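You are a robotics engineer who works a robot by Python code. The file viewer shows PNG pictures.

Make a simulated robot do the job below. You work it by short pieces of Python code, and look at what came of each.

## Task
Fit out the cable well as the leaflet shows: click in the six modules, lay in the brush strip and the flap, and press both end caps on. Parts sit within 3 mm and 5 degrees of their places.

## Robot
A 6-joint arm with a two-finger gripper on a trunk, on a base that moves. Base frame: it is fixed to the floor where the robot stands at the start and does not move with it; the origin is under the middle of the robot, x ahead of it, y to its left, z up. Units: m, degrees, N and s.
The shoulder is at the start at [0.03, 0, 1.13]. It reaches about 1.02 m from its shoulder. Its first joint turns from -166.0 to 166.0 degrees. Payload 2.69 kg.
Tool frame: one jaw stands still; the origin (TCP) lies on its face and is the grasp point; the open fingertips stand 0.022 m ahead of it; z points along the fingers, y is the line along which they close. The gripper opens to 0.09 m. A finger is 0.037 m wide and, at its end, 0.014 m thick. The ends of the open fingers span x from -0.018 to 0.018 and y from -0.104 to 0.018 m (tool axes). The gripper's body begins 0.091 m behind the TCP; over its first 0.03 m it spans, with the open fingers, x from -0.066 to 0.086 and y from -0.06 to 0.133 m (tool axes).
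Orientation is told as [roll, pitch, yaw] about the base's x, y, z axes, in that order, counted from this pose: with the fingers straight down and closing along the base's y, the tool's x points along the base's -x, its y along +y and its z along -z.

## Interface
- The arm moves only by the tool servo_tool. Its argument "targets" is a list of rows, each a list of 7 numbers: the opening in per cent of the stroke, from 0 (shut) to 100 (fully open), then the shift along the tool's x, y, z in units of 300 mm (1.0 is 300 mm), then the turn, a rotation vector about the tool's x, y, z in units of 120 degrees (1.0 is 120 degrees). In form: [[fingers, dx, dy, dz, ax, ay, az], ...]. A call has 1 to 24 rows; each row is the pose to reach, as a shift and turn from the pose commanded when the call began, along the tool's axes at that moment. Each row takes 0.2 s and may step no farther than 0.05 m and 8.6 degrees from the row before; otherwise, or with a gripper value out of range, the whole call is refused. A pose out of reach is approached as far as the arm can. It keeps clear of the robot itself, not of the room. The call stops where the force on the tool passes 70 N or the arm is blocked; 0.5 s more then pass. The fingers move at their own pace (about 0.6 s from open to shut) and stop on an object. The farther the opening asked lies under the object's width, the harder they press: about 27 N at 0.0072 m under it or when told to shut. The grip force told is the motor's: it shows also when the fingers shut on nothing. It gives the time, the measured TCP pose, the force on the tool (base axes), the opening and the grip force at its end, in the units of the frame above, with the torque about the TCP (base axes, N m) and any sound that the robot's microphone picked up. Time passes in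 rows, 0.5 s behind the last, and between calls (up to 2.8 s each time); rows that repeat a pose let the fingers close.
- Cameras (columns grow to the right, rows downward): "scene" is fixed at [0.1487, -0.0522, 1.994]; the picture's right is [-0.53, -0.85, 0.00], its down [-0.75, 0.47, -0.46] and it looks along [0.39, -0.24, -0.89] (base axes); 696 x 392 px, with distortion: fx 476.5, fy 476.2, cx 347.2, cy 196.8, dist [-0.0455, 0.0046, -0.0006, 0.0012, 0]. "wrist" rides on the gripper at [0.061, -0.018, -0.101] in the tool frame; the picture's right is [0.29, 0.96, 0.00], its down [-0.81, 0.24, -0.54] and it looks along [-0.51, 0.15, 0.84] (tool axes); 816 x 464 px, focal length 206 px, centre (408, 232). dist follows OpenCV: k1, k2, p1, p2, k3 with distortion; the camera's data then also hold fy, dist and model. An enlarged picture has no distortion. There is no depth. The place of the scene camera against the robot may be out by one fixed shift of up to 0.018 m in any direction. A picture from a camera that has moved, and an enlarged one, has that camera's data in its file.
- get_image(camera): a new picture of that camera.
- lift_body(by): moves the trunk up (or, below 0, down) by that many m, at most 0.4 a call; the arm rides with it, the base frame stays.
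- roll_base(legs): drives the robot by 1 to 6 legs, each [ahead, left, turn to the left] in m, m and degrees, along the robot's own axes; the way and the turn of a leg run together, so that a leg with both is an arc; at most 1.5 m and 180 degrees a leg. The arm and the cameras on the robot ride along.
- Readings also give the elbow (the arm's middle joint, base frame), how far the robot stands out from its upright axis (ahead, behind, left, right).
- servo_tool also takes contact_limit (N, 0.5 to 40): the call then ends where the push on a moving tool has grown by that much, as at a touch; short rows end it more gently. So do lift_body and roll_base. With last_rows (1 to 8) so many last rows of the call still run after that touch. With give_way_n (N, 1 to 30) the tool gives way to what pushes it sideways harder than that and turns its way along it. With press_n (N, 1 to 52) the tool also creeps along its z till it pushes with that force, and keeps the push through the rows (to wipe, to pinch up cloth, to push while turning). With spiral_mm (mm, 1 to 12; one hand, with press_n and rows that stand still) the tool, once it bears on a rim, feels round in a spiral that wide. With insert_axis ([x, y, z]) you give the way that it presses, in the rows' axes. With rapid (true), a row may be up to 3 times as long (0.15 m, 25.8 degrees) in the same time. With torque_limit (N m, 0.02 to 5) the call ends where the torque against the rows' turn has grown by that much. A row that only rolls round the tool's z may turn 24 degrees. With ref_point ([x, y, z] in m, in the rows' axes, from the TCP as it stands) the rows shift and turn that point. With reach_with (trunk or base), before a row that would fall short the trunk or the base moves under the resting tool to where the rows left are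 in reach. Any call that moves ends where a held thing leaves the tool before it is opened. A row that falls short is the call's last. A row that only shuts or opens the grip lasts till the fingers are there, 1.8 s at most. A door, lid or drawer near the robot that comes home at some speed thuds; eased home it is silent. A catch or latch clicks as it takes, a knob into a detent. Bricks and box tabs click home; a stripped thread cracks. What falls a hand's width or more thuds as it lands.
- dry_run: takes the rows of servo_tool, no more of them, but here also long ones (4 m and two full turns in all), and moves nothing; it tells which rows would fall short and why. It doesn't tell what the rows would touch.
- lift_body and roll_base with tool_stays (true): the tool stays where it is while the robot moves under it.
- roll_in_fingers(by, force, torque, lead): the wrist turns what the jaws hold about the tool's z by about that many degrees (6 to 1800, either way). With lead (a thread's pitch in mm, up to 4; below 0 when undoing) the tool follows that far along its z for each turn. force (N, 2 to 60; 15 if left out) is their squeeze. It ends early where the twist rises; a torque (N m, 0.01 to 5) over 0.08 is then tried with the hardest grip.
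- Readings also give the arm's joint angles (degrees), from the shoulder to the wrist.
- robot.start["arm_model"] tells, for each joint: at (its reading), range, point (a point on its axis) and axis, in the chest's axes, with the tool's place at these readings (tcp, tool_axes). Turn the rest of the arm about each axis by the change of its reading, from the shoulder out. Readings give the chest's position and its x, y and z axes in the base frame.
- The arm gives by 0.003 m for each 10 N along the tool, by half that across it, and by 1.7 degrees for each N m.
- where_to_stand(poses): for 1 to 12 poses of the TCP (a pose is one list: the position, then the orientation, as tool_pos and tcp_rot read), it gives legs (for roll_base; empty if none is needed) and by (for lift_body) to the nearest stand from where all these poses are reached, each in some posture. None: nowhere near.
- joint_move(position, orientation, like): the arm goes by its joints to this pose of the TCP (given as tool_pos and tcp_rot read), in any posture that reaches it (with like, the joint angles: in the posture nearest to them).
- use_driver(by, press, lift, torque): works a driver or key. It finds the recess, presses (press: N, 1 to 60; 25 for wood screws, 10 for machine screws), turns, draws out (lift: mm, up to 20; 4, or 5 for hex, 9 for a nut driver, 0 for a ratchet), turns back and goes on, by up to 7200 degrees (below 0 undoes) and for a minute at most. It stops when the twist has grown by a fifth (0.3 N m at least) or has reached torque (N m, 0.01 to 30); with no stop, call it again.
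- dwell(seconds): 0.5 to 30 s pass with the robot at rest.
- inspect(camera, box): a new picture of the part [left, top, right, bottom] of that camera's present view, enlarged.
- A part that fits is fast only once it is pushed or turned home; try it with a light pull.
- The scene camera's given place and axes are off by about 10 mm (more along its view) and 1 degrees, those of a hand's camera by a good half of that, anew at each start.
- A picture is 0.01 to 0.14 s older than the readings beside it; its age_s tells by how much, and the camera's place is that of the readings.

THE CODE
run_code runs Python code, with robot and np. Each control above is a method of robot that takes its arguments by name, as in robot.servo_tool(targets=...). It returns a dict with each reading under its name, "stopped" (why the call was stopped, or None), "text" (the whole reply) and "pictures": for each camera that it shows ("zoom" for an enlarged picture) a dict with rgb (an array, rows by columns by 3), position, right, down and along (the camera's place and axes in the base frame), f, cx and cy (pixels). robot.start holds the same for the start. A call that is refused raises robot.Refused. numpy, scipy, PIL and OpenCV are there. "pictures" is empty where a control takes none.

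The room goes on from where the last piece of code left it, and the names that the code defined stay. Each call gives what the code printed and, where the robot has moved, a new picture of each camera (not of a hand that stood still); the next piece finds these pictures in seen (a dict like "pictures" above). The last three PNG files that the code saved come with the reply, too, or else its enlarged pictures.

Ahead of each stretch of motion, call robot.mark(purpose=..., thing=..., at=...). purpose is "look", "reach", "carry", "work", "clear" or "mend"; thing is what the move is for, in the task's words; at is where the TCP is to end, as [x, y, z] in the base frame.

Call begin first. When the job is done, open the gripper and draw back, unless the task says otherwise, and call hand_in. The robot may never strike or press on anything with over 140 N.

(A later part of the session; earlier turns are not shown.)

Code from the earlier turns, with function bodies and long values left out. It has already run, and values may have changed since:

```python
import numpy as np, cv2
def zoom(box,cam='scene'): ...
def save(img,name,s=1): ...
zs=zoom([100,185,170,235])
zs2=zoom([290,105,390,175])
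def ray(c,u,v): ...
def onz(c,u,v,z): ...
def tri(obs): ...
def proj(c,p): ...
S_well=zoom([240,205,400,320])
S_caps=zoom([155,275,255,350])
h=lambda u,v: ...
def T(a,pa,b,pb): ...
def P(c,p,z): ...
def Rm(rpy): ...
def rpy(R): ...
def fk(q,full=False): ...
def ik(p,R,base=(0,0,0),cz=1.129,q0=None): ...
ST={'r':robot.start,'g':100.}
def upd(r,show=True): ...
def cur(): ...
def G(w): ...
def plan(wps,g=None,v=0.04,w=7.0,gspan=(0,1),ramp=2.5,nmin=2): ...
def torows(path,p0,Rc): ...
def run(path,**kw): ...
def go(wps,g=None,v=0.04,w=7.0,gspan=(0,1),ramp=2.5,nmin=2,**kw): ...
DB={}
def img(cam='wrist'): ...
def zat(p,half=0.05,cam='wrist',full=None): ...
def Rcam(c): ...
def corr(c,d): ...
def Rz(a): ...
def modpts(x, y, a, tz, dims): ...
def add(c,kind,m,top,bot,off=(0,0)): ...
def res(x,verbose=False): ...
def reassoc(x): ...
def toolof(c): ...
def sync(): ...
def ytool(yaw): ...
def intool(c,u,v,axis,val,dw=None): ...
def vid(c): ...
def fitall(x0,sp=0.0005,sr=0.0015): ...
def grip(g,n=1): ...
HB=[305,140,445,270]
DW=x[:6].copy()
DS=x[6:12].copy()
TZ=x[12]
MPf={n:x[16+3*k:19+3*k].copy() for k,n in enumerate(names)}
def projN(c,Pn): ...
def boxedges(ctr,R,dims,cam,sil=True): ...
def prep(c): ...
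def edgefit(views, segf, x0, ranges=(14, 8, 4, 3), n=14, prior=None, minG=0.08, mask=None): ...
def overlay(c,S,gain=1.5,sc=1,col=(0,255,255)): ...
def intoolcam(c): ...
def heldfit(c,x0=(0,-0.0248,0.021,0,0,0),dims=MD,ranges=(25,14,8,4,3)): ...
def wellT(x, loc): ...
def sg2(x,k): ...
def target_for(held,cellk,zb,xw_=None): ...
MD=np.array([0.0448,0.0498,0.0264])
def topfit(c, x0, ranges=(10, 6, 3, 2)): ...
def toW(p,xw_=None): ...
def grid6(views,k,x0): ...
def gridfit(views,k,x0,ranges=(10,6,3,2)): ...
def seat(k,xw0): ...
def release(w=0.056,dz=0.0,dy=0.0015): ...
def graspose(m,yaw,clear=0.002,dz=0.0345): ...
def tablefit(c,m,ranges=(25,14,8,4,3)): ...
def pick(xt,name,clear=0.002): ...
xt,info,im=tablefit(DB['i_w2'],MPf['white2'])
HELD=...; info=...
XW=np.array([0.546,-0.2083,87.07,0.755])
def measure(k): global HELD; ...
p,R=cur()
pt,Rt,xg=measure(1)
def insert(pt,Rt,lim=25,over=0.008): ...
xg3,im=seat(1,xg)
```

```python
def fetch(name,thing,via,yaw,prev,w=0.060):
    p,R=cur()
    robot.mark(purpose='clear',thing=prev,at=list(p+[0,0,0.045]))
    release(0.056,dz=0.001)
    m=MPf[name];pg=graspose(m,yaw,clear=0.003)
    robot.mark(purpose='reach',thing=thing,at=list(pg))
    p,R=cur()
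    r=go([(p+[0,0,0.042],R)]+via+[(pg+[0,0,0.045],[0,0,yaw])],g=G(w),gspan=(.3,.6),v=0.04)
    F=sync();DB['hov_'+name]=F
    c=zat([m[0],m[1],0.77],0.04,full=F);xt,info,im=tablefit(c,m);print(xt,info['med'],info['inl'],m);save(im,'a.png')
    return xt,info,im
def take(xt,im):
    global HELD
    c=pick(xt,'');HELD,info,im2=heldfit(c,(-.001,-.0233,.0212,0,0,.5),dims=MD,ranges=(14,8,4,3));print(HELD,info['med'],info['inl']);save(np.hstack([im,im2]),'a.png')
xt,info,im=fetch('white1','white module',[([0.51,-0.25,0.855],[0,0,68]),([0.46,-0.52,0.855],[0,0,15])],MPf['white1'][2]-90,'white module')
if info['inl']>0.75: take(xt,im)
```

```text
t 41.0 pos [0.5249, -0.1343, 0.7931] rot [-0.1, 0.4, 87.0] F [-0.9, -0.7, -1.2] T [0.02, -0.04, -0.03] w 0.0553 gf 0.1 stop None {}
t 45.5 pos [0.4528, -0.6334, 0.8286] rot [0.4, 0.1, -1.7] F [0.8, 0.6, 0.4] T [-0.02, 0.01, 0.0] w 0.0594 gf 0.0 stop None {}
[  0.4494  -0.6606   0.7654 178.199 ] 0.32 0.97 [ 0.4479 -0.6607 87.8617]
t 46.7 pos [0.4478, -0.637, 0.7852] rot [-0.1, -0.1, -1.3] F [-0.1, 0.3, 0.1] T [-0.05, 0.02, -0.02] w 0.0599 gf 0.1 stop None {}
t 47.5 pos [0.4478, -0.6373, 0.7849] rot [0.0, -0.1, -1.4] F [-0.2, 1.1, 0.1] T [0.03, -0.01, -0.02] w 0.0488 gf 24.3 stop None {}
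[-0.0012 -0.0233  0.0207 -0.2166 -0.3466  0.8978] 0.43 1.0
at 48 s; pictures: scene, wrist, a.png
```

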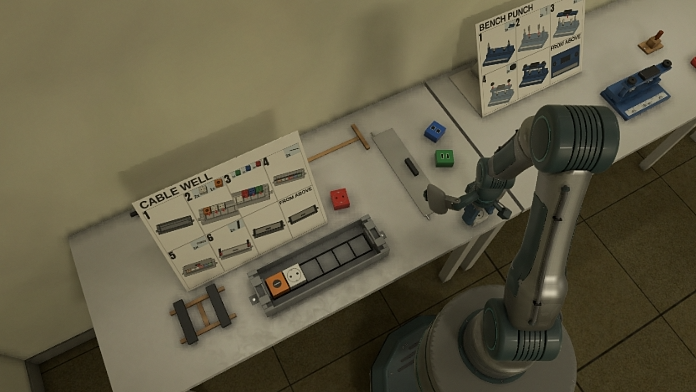

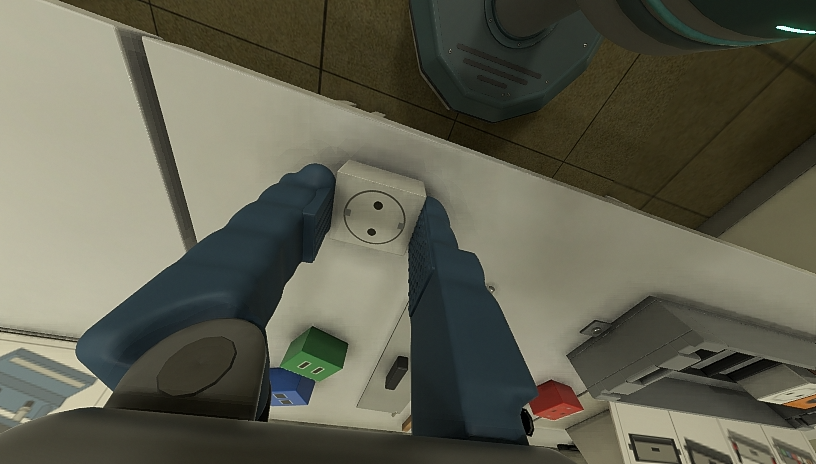

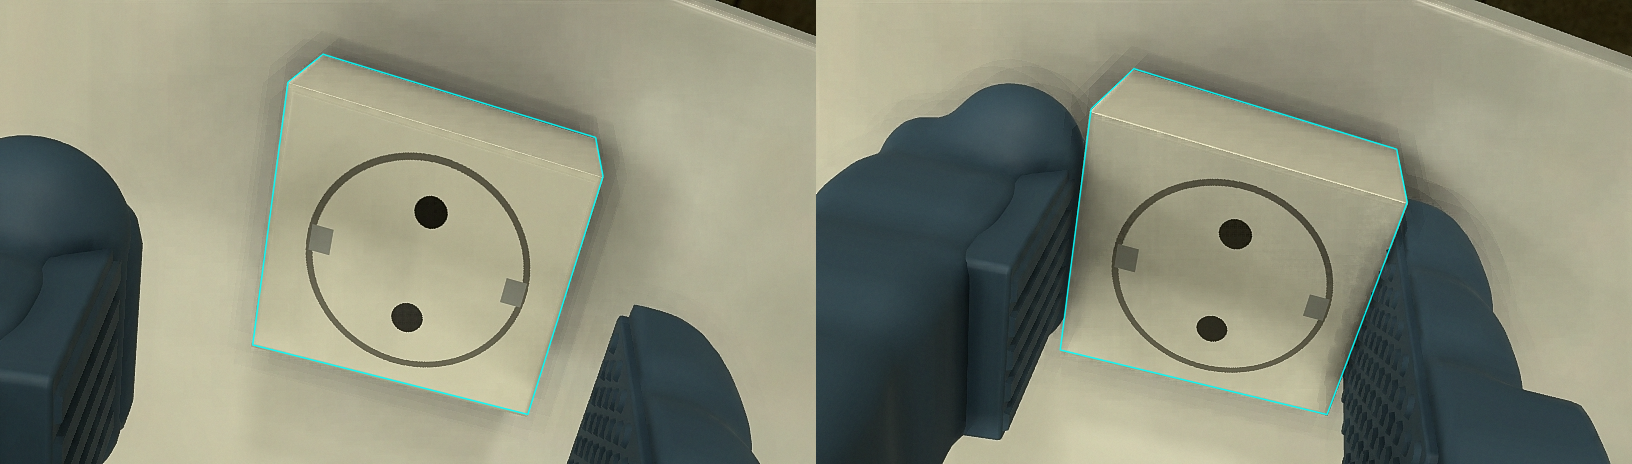

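```python
def place(k,thing,via):
    pt,Rt=target_for(HELD,k,0.036)
    robot.mark(purpose='carry',thing=thing,at=list(pt-[0,0,0.034]))
    p,R=cur()
    r=go([(p+[0,0,0.04],R)]+via+[(pt+[0,0,0.012],Rt),(pt,Rt)],v=0.04)
    return measure(k)
def press_in(k,thing,pt,Rt,xg):
    robot.mark(purpose='work',thing=thing,at=list(pt))
    r=insert(pt,Rt);sync();xg3,im=seat(k,xg);save(im,'b.png');return r
pt,Rt,xg=place(2,'white module',[([0.46,-0.52,0.855],[0,0,20]),([0.51,-0.28,0.855],[0,0,72])])
if np.linalg.norm((pt-cur()[0])[:2])<0.003 and np.abs(xg-XW)[[0,1,3]].max()<0.003: r=press_in(2,'white module',pt,Rt,xg)
```

```text
t 51.9 pos [0.5221, -0.1835, 0.822] rot [-0.1, 0.4, 87.8] F [0.1, 0.1, -0.9] T [-0.04, 0.05, 0.01] w 0.0488 gf 23.8 stop None {}
held [-0.0011 -0.0233  0.0201 -0.0223 -0.0509  0.691 ] 0.12 0.9
grid [ 0.5461 -0.2076 87.037   0.755 ] 0.04 1.0 70
delta [ 0.0006  0.0009 -0.0317] [-0.059  -0.2819 -0.0954]
t 54.0 pos [0.524, -0.1841, 0.7909] rot [-0.7, 0.1, 87.4] F [-3.0, -4.7, 20.2] T [-0.05, -0.18, -0.13] w 0.0488 gf 24.2 stop None {'heard': 'snap'}
grid [ 0.5469 -0.2077 87.1442  0.755 ] 0.03 1.0 module off [-0.0004 -0.0002  0.0023] -0.11 1.0
at 54 s; pictures: scene, wrist, a.png, b.png
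```

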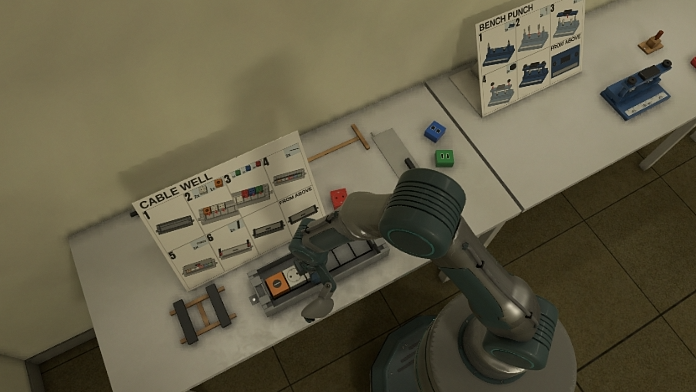

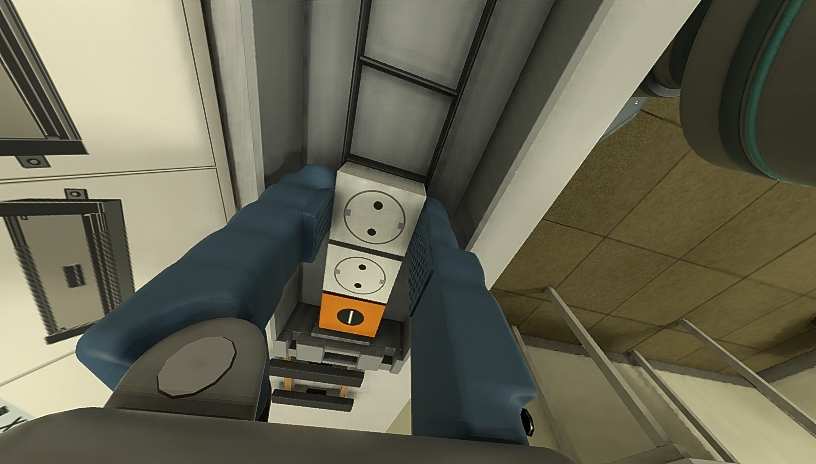

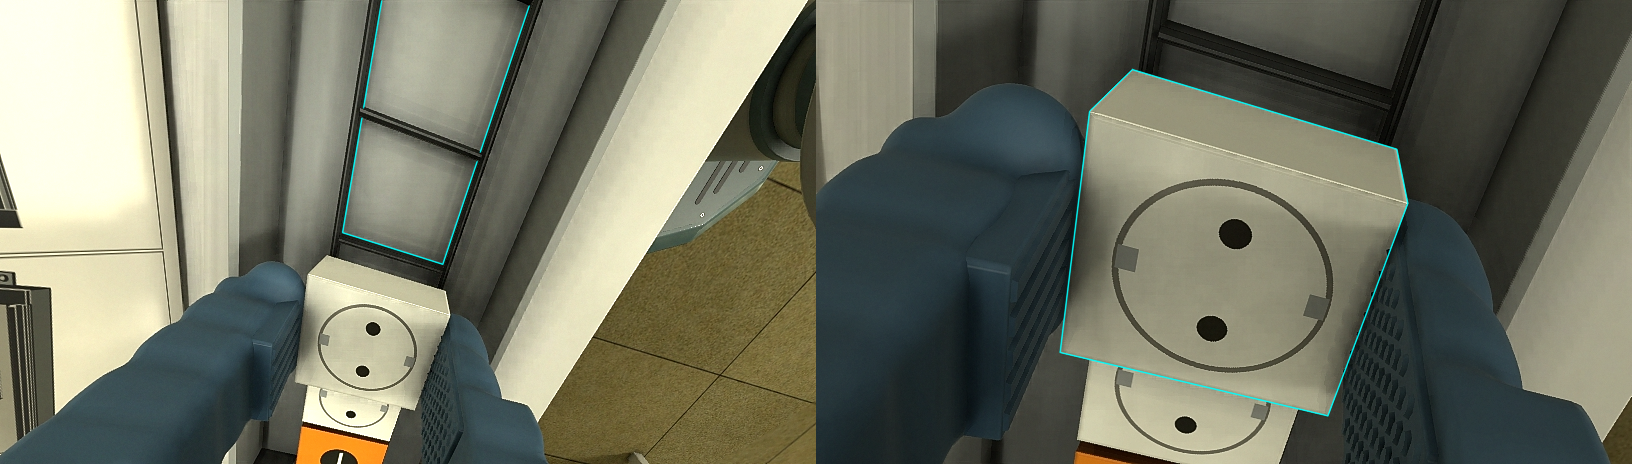

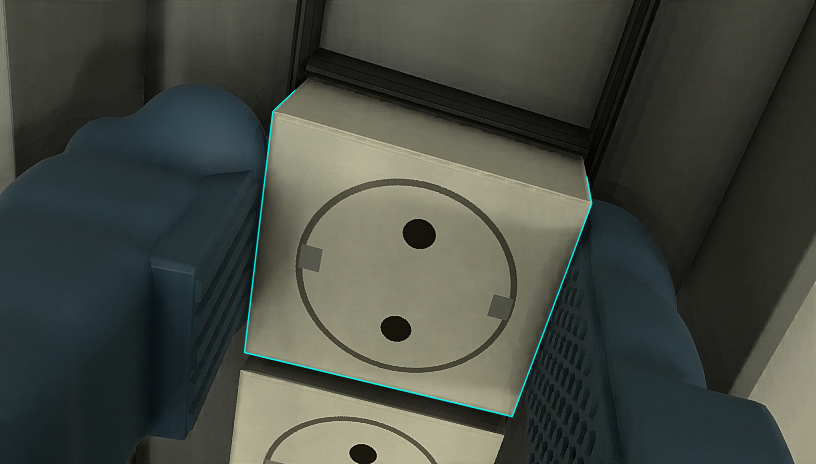

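```python
cs=lambda c:corr(c,DS)
BR=P(cs(S_well),(751,122),TZ+0.002);BL=P(cs(S_caps),(524,178),TZ+0.002);print(BR,BL,np.linalg.norm(BR-BL))
for z in (0.98,1.0,1.02,1.04):
    a=P(cs(zs2),(221,285),z);b=P(cs(zs),(645,287),z);print(z,a,b,np.linalg.norm(a-b),toW(a),toW(b))
print('bottom in well frame',toW(BR),toW(BL))
print('wall',[toW(P(cs(zs),p,TZ)) for p in [(0,645),(680,354)]],[toW(P(cs(zs2),p,TZ)) for p in [(250,342),(1040,0)]])
print('strip L end',[toW(P(cs(zs),p,TZ+0.012)) for p in [(615,439),(632,477),(714,399)]],toW(P(cs(zs),(649,500),TZ)))
cw=corr(DB['c_strip'],DW)
print('strip R end',[toW(P(cw,p,TZ)) for p in [(467,444),(512,444)]],[toW(P(cw,p,TZ+0.012)) for p in [(458,494),(503,494),(527,806),(563,808)]])
print('wall',[toW(P(cw,p,TZ)) for p in [(250,10),(475,800)]],'foot',[toW(P(cw,p,TZ+0.004)) for p in [(890,146),(905,840),(943,337),(941,754)]])
```

```text
[ 0.6463 -0.2913  0.7537] [0.6656 0.1269 0.7537] 0.4186514563477871
0.98 [ 0.8192 -0.3098  0.98  ] [0.8398 0.1262 0.98  ] 0.4365698258660774 [-0.0874  0.278   0.225 ] [0.3491 0.2763 0.225 ]
1.0 [ 0.8059 -0.3046  1.    ] [0.8261 0.1227 1.    ] 0.427865080281713 [-0.0829  0.2645  0.245 ] [0.3449 0.2628 0.245 ]
1.02 [ 0.7926 -0.2995  1.02  ] [0.8124 0.1192 1.02  ] 0.4191603346973486 [-0.0784  0.251   0.265 ] [0.3407 0.2493 0.265 ]
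1.04 [ 0.7793 -0.2943  1.04  ] [0.7987 0.1157 1.04  ] 0.4104555891129842 [-0.0739  0.2374  0.285 ] [0.3365 0.2358 0.285 ]
bottom in well frame [-0.0778  0.1044 -0.0013] [ 0.3409  0.1023 -0.0013]
wall [array([ 0.5218,  0.4147, -0.0033]), array([ 0.3954,  0.4137, -0.0033])] [array([-0.1377,  0.4112, -0.0033]), array([-0.3921,  0.4106, -0.0033])]
strip L end [array([0.4084, 0.3945, 0.0087]), array([0.4079, 0.3855, 0.0087]), array([0.3901, 0.3939, 0.0087])] [ 0.4092  0.3872 -0.0033]
strip R end [array([ 0.0649,  0.3878, -0.0033]), array([ 0.0645,  0.378 , -0.0033])] [array([0.055 , 0.3857, 0.0087]), array([0.0546, 0.3762, 0.0087]), array([0.2561, 0.3884, 0.0087]), array([0.2574, 0.3793, 0.0087])]
wall [array([-0.121 ,  0.4074, -0.0033]), array([ 0.3008,  0.4088, -0.0033])] foot [array([-0.0851,  0.2946,  0.0007]), array([0.3144, 0.2923, 0.0007]), array([-0.0041,  0.2842,  0.0007]), array([0.2448, 0.2829, 0.0007])]
at 54 s; pictures: none, as the robot has not moved
```

```python
c=zoom([270,205,370,330]);cc=cs(c);p,R=cur()
S=[]
for zz in (-0.091,-0.121):
    q=[np.array(a) for a in [(-0.066,-0.06,zz),(-0.066,0.133,zz),(0.086,0.133,zz),(0.086,-0.06,zz)]]
    S+=[(p+R@q[i],p+R@q[(i+1)%4]) for i in range(4)]
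S+=[(p,p+R@[0,0,-0.24]),(p+R@[0,0,-0.1],p+R@[-0.066,0,-0.1]),(p+R@[0,0,-0.1],p+R@[0,0.133,-0.1])]
save(overlay(cc,S,1.8,2)[:,300:1100],'a.png')
```

```text
at 54 s; pictures: a.png
```

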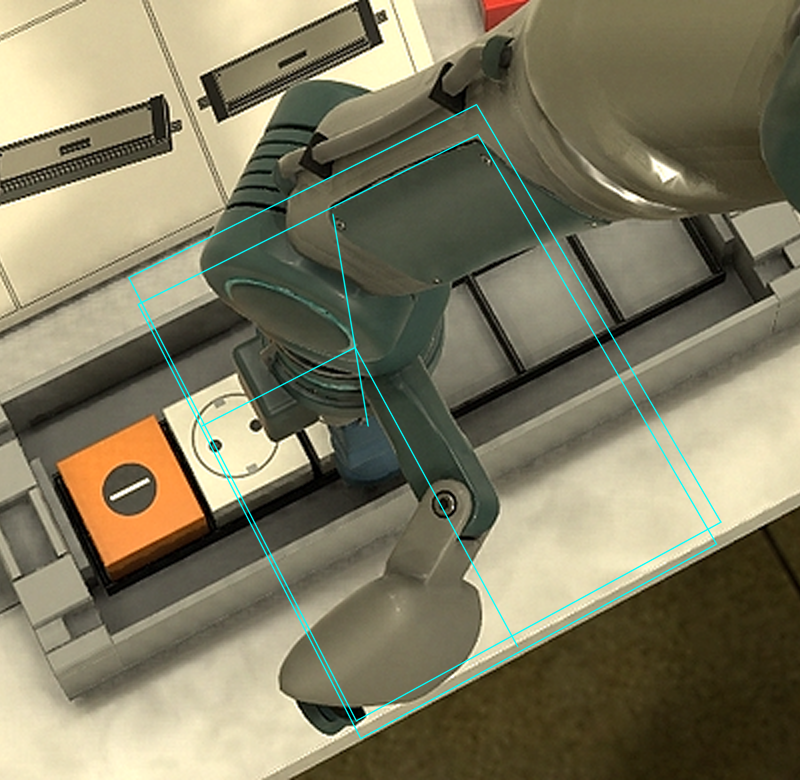

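```python
def release(w=0.056,dz=0.0,dy=0.0015):
    g=G(w);dz=dz+max(0,ST['r']['wrist_force'][2]-3)/2400
    rows=([[ST['g'],0,0,-dz/.3,0,0,0]] if dz>0.003 else [])+[[g,0,0.5*dy/.3,-dz/.3,0,0,0],[g,0,dy/.3,-(dz+0.003)/.3,0,0,0]]
    r=robot.servo_tool(targets=rows);ST['g']=g;return upd(r)
xt,info,im=fetch('red','red module',[([0.565,-0.29,0.848],[0,0,82])],MPf['red'][2]+90,'white module')
if info['inl']>0.75: take(xt,im)
```

```text
t 55.2 pos [0.5209, -0.1826, 0.7934] rot [0.0, 0.0, 87.8] F [0.5, -0.3, 0.1] T [0.02, 0.02, 0.01] w 0.0561 gf 0.0 stop None {}
t 58.1 pos [0.6645, -0.3503, 0.8327] rot [-0.2, 0.0, 73.7] F [0.2, -0.6, 0.2] T [0.0, 0.01, -0.01] w 0.0602 gf 0.0 stop None {}
[ 0.6874 -0.3556  0.7653 73.2002] 0.3 0.99 [  0.6894  -0.3563 -16.6321]
t 59.6 pos [0.6616, -0.3483, 0.7855] rot [0.0, 0.1, 73.7] F [0.2, 0.2, 0.4] T [0.01, 0.02, -0.01] w 0.0602 gf 0.0 stop None {}
t 60.1 pos [0.6628, -0.3472, 0.7852] rot [0.0, 0.1, 73.7] F [-0.7, 0.0, -0.7] T [0.0, 0.01, 0.02] w 0.0488 gf 23.1 stop None {}
[ 0.0003 -0.0231  0.021  -0.6508 -0.9885  0.2111] 0.26 0.98
at 60 s; pictures: scene, wrist, a.png
```

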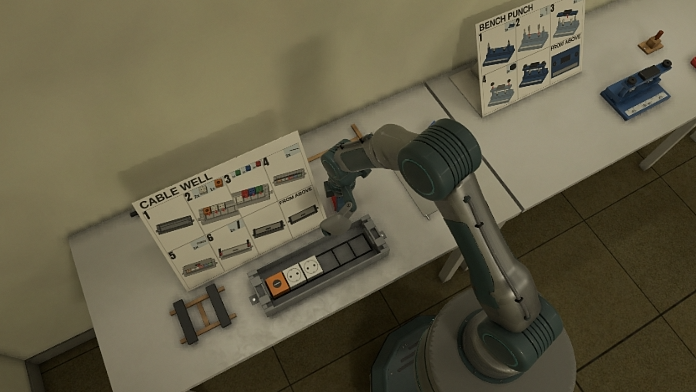

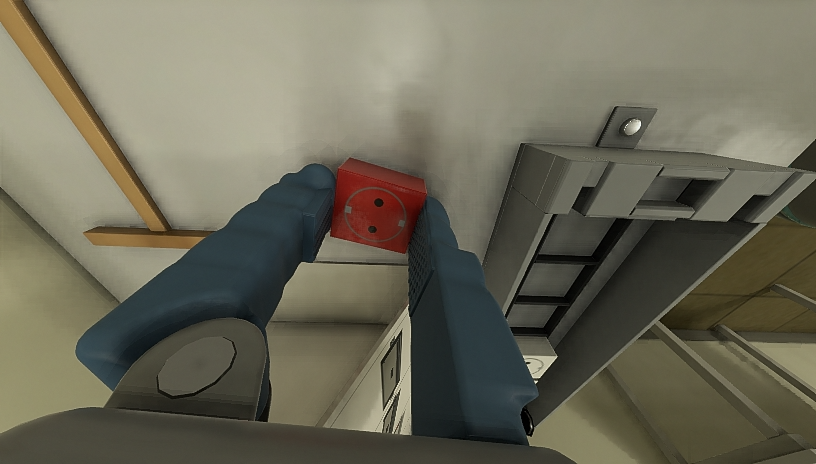

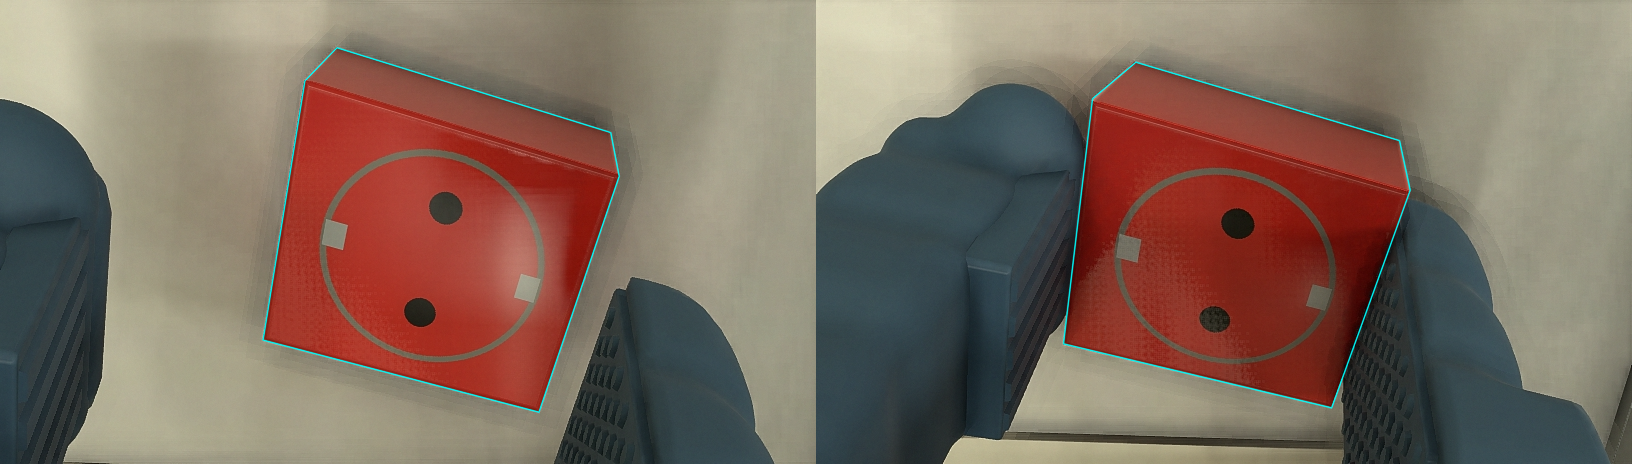

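```python
DB['red_end']=zoom([500,95,816,260],'wrist')
pt,Rt,xg=place(3,'red module',[([0.58,-0.29,0.848],[0,0,81])])
if np.linalg.norm((pt-cur()[0])[:2])<0.003 and np.abs(xg-XW)[[0,1,3]].max()<0.003: r=press_in(3,'red module',pt,Rt,xg)
save(np.clip(DB['red_end']['rgb']*1.5,0,255).astype(np.uint8),'c.png',2)
```

```text
t 62.4 pos [0.5197, -0.2296, 0.8251] rot [0.0, 0.1, 86.8] F [0.2, 0.5, -0.5] T [0.02, 0.02, 0.02] w 0.0488 gf 23.9 stop None {}
held [ 0.0004 -0.0232  0.0208 -0.0931 -0.0863  0.3021] 0.08 0.98
grid [ 0.5458 -0.2076 87.0234  0.7549] 0.04 1.0 69
delta [ 0.0001 -0.0014 -0.0339] [-0.0825  0.0332  0.3623]
t 65.0 pos [0.5219, -0.2309, 0.7913] rot [-0.1, 0.2, 87.4] F [-2.1, -0.1, 2.0] T [-0.03, 0.07, 0.03] w 0.0488 gf 23.2 stop stopped in row 10: the force on the tool changed by as much as was asked; the commanded pose now lies on the row's line, as far along as the tool got {'heard': 'snap'}
grid [ 0.5455 -0.2077 87.0358  0.754 ] 0.02 1.0 module off [-0.0004 -0.0001  0.0023] 0.08 0.97
at 65 s; pictures: scene, wrist, a.png, b.png, c.png
```

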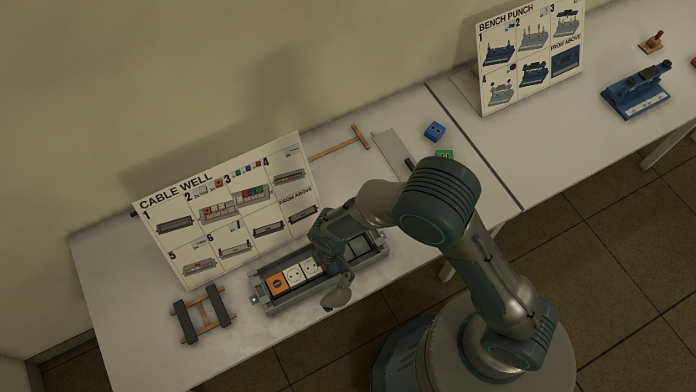

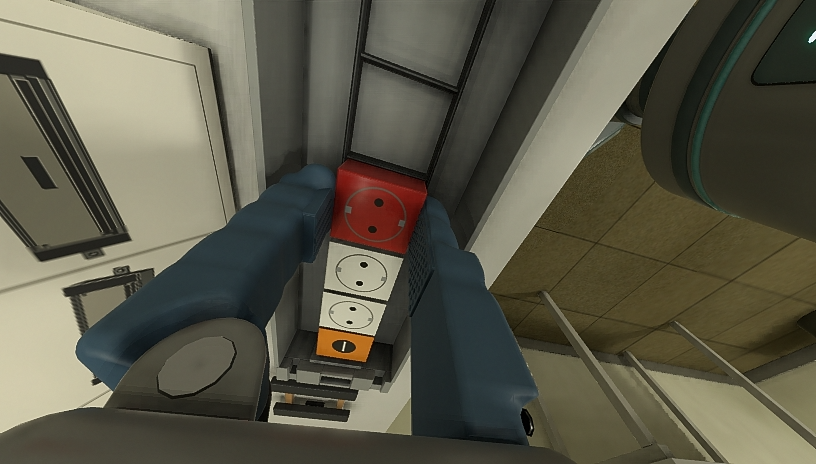

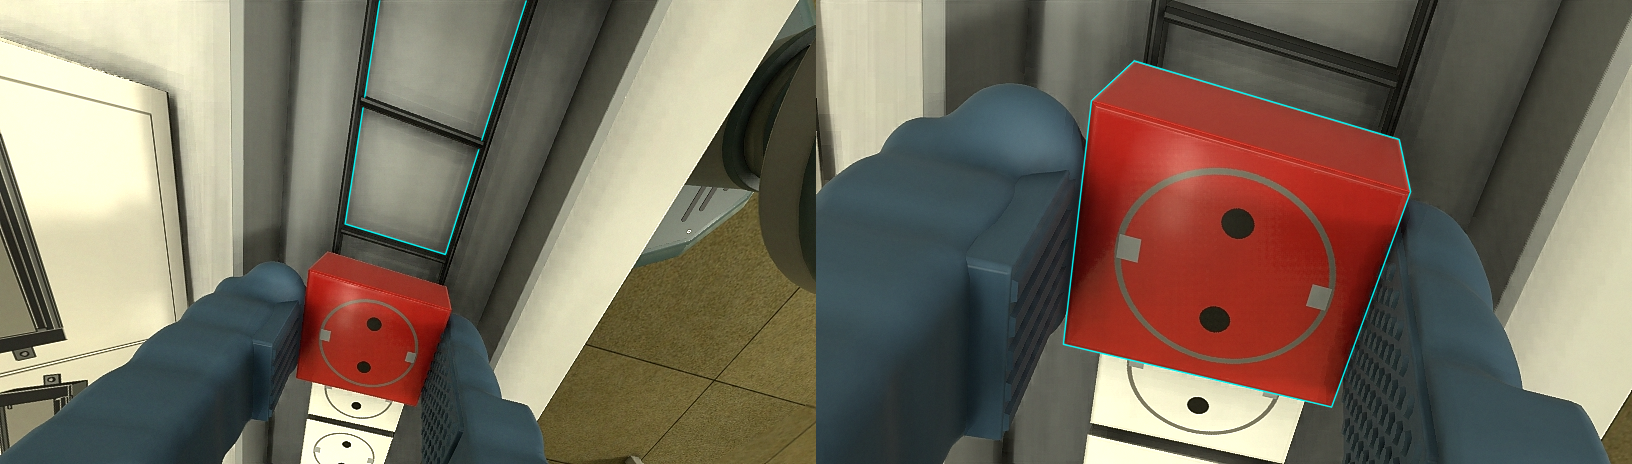

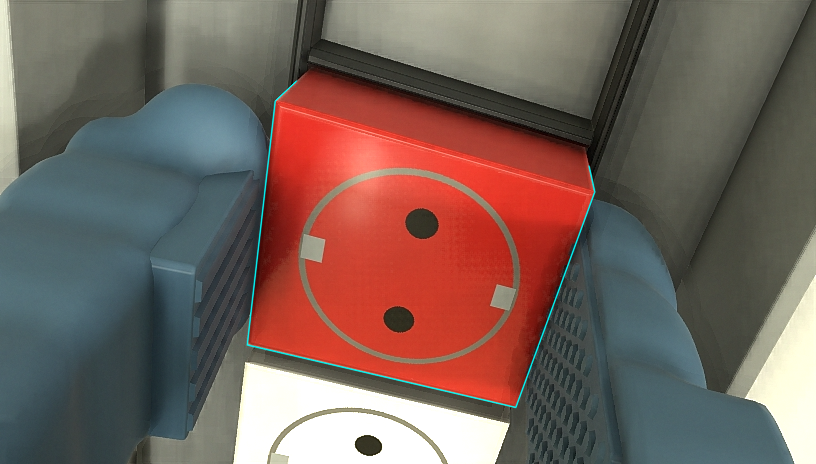

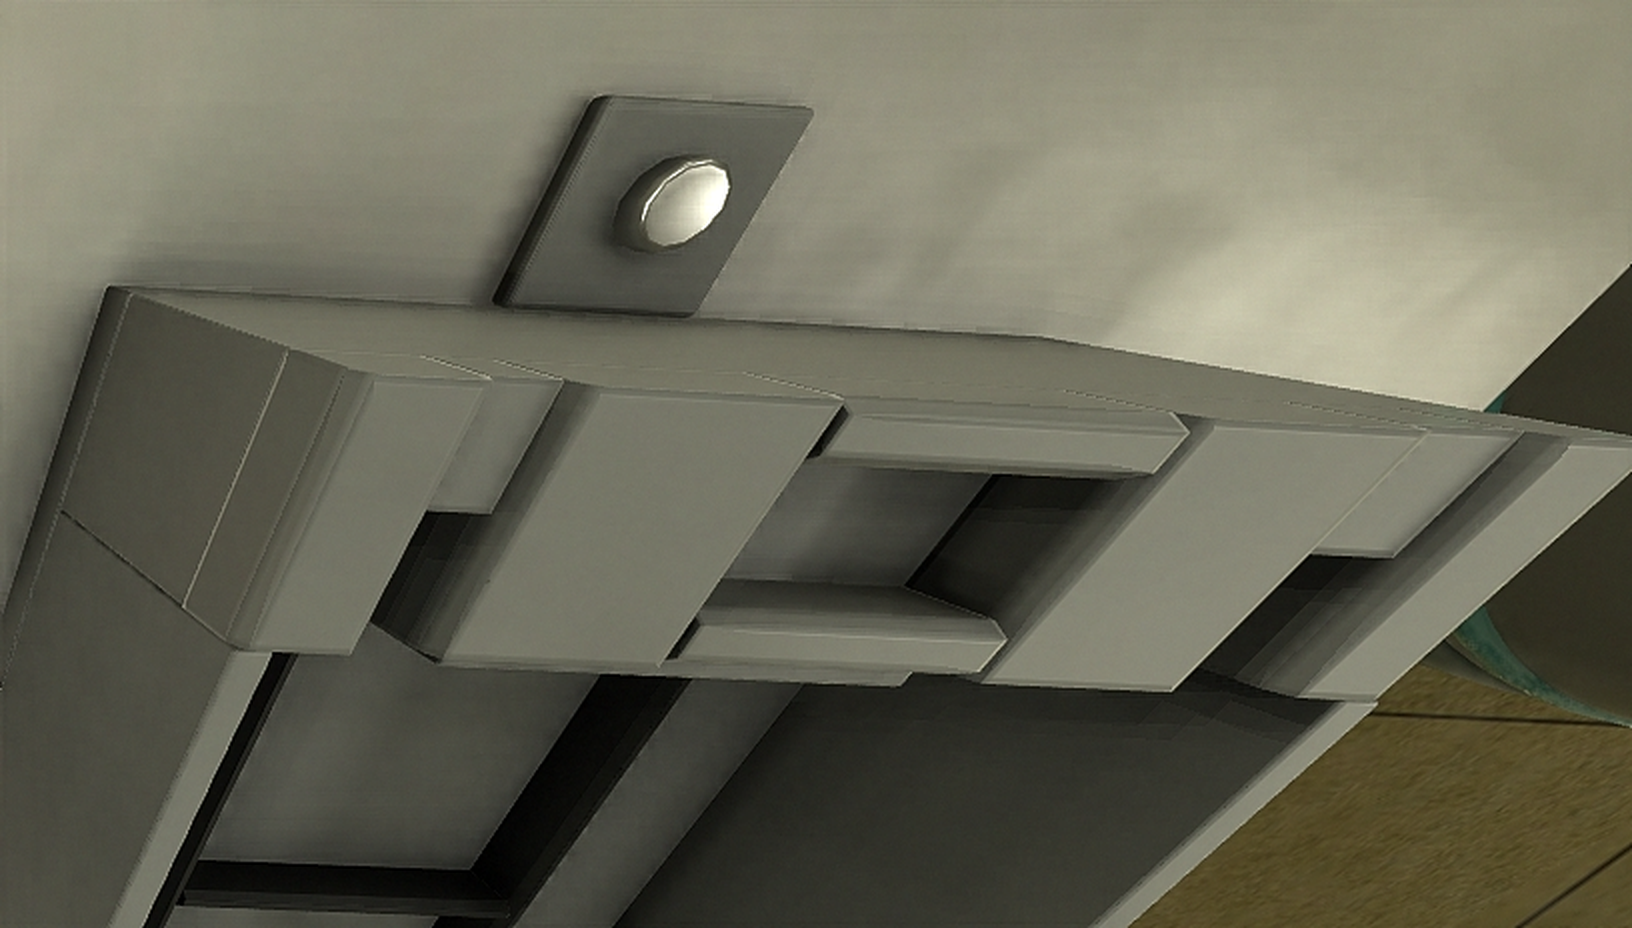

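```python
xt,info,im=fetch('blue','blue module',[([0.545,-0.34,0.855],[0,0,74]),([0.66,-0.60,0.855],[0,0,35])],MPf['blue'][2]-90,'red module')
if info['inl']>0.75: take(xt,im)
```

```text
t 65.9 pos [0.52, -0.2309, 0.7953] rot [0.0, 0.2, 87.4] F [-0.2, -0.5, 0.6] T [0.01, -0.02, -0.05] w 0.0557 gf 0.1 stop None {}
t 69.8 pos [0.7265, -0.7036, 0.8309] rot [0.3, -0.2, 19.6] F [0.4, -0.2, -0.1] T [0.0, -0.01, 0.0] w 0.0596 gf 0.1 stop None {}
[  0.739   -0.7276   0.7642 199.1804] 0.24 1.0 [  0.7374  -0.7276 109.3694]
t 71.8 pos [0.7279, -0.7021, 0.7864] rot [0.0, 0.2, 19.6] F [-0.3, 0.5, -0.3] T [0.02, 0.01, -0.01] w 0.0596 gf 0.0 stop None {}
t 72.4 pos [0.7285, -0.7024, 0.7853] rot [0.0, 0.2, 19.6] F [1.0, 0.0, 0.7] T [-0.03, -0.01, 0.02] w 0.0489 gf 24.4 stop None {}
[-0.0001 -0.0232  0.0211 -0.2595 -0.9432  0.3443] 0.3 0.94
at 72 s; pictures: scene, wrist, a.png
```

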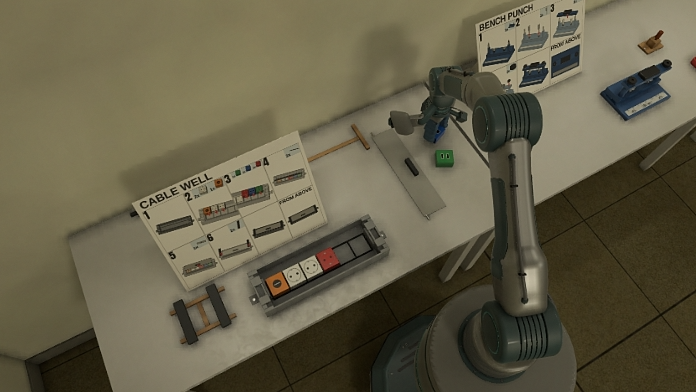

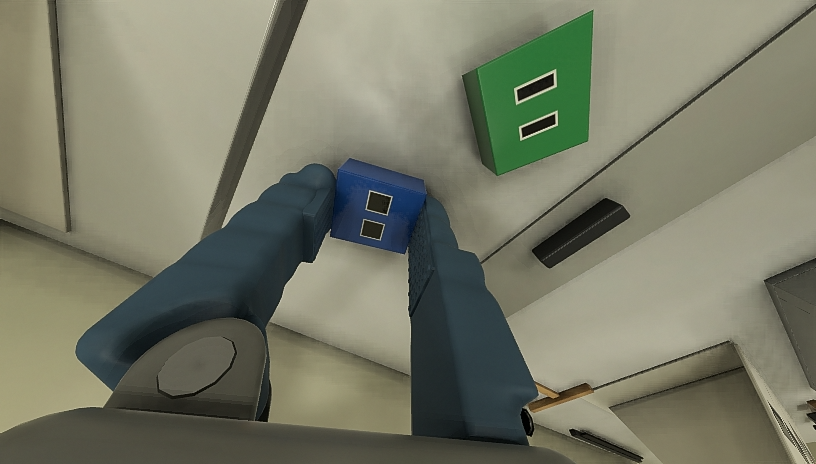

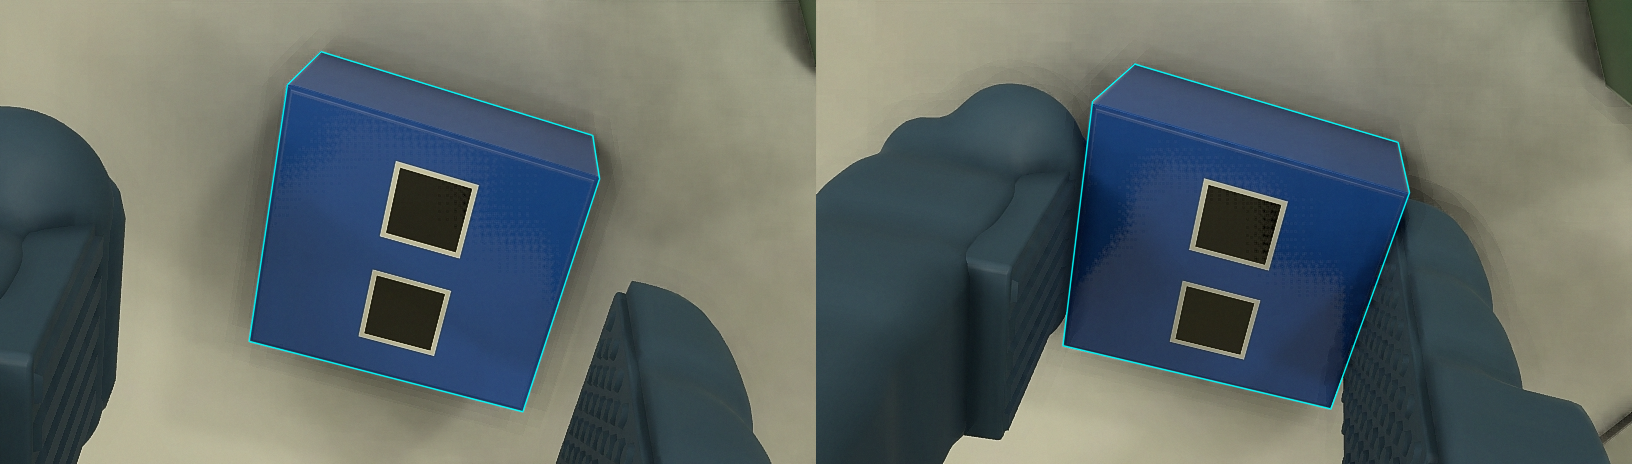

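```python
DB['blue_strip']=zoom([545,400,665,464],'wrist');DB['blue_handle']=zoom([510,180,650,285],'wrist')
pt,Rt,xg=place(4,'blue module',[([0.66,-0.60,0.855],[0,0,38]),([0.545,-0.38,0.855],[0,0,76])])
if np.linalg.norm((pt-cur()[0])[:2])<0.003 and np.abs(xg-XW)[[0,1,3]].max()<0.003: r=press_in(4,'blue module',pt,Rt,xg)
save(np.clip(DB['blue_strip']['rgb']*2.0,0,255).astype(np.uint8),'c.png',2)
```

```text
t 76.9 pos [0.521, -0.2809, 0.8215] rot [0.2, 0.3, 87.0] F [0.8, -0.7, -1.2] T [0.02, -0.02, 0.02] w 0.0489 gf 23.8 stop None {}
held [-0.     -0.0232  0.0208  0.0421 -0.1327  0.369 ] 0.11 0.99
grid [ 0.5453 -0.207  87.0078  0.7547] 0.04 1.0 46
delta [-0.0027  0.0008 -0.03  ] [-0.1844 -0.1103  0.396 ]
t 79.0 pos [0.5187, -0.2799, 0.7922] rot [-0.4, 0.5, 87.2] F [-5.2, -3.1, 20.0] T [0.04, -0.11, -0.05] w 0.0489 gf 24.3 stop None {'heard': 'snap'}
grid [ 0.5456 -0.2079 87.0689  0.7565] 0.03 1.0 module off [-0.0003 -0.0003  0.0023] 0.1 0.99
at 79 s; pictures: scene, wrist, a.png, b.png, c.png
```

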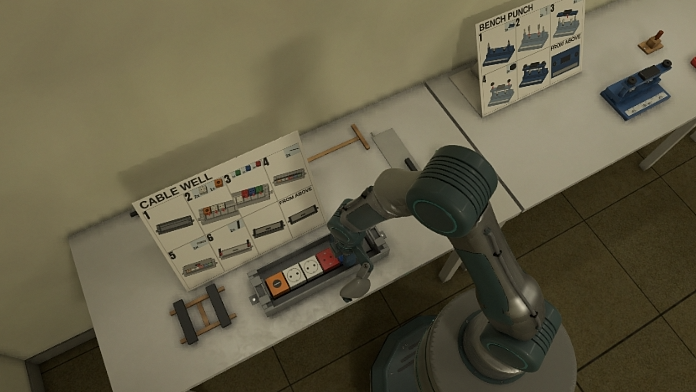

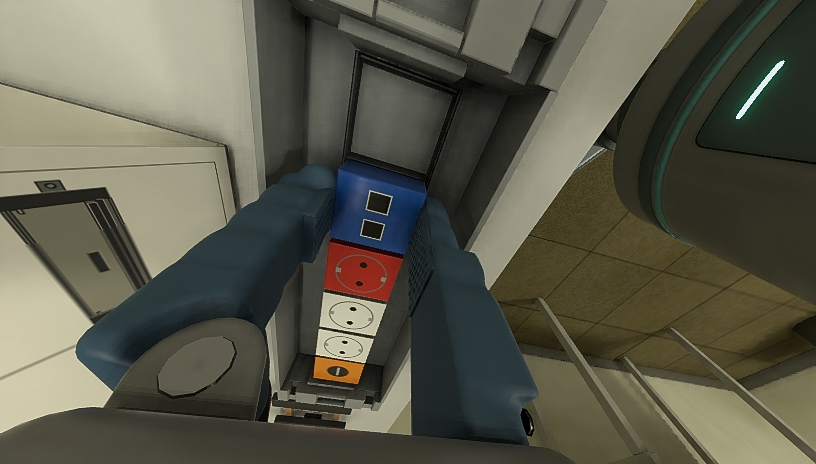

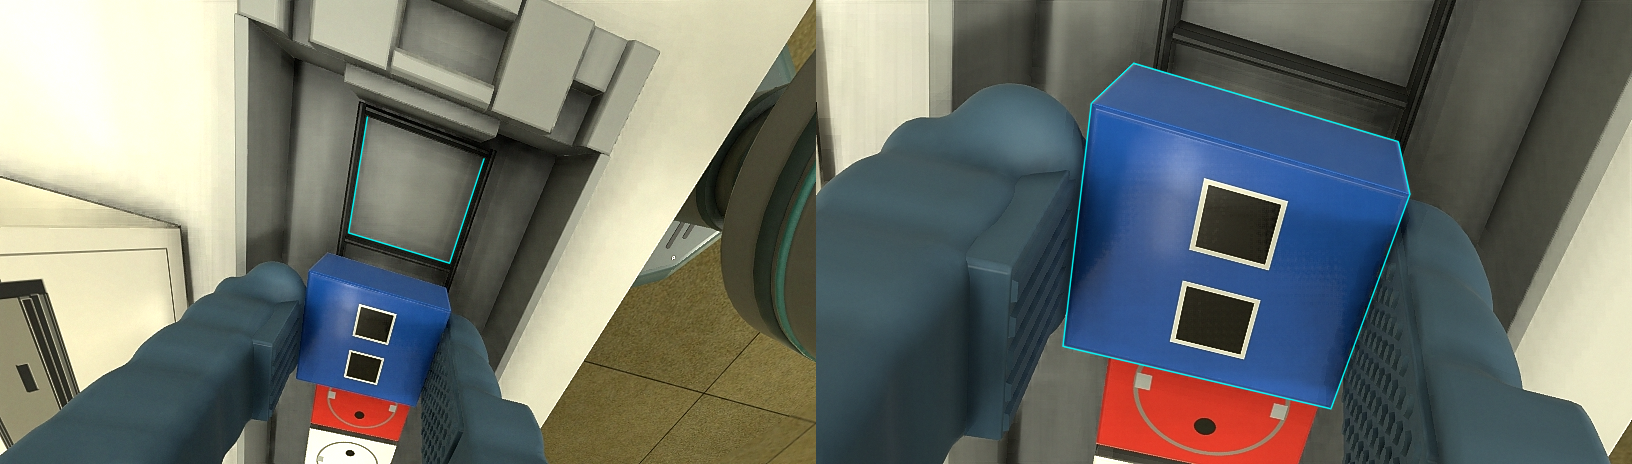

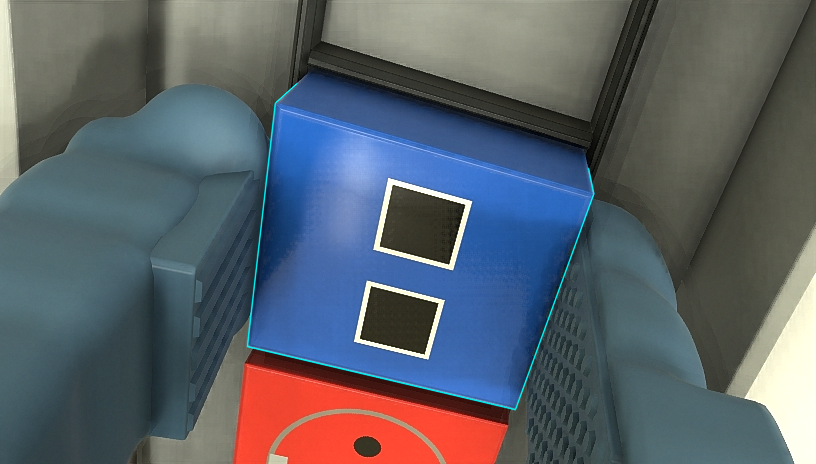

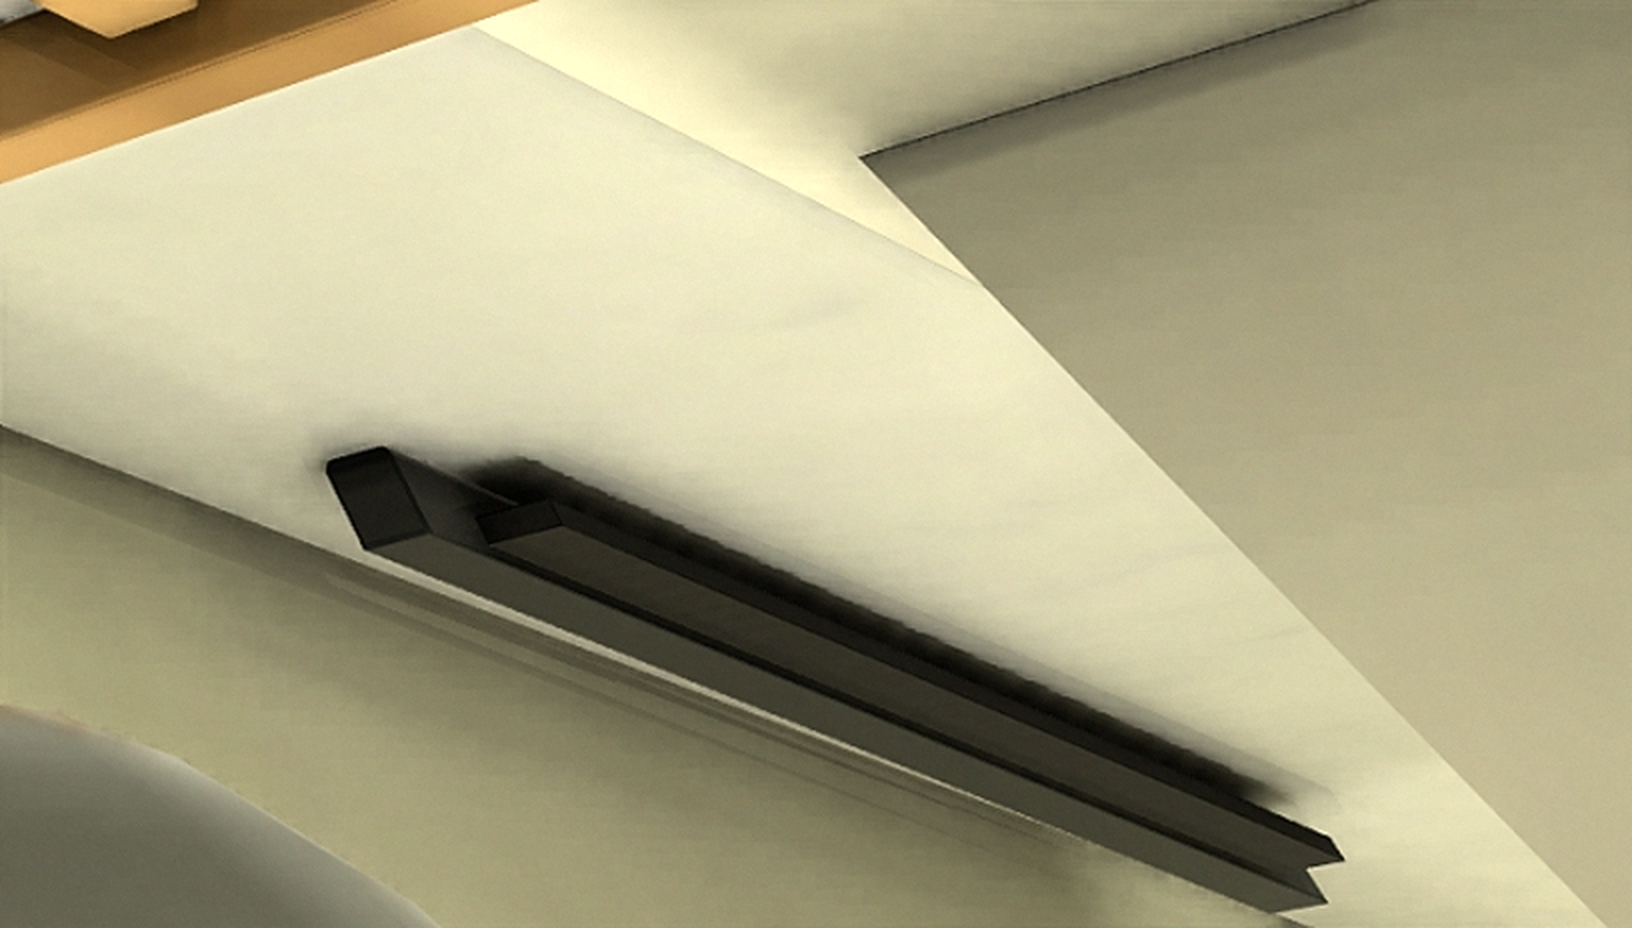

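```python
DB['bl_end']=zoom([230,0,630,180],'wrist');DB['bl_endxg']=seat(4,xg)[0]
a=zoom([0,170,170,335],'wrist');save(np.clip(a['rgb']*2.2,0,255).astype(np.uint8),'a.png',2);DB['leaf_above']=a
b=zoom([270,165,310,190]);save(np.clip(b['rgb']*2.0,0,255).astype(np.uint8),'b.png',2)
save(np.clip(DB['bl_end']['rgb']*2.0,0,255).astype(np.uint8),'c.png',2)
```

```text
grid [ 0.5456 -0.2079 87.064   0.7565] 0.03 1.0 module off [-0.0003 -0.0003  0.0023] 0.11 0.99
at 79 s; pictures: a.png, b.png, c.png
```

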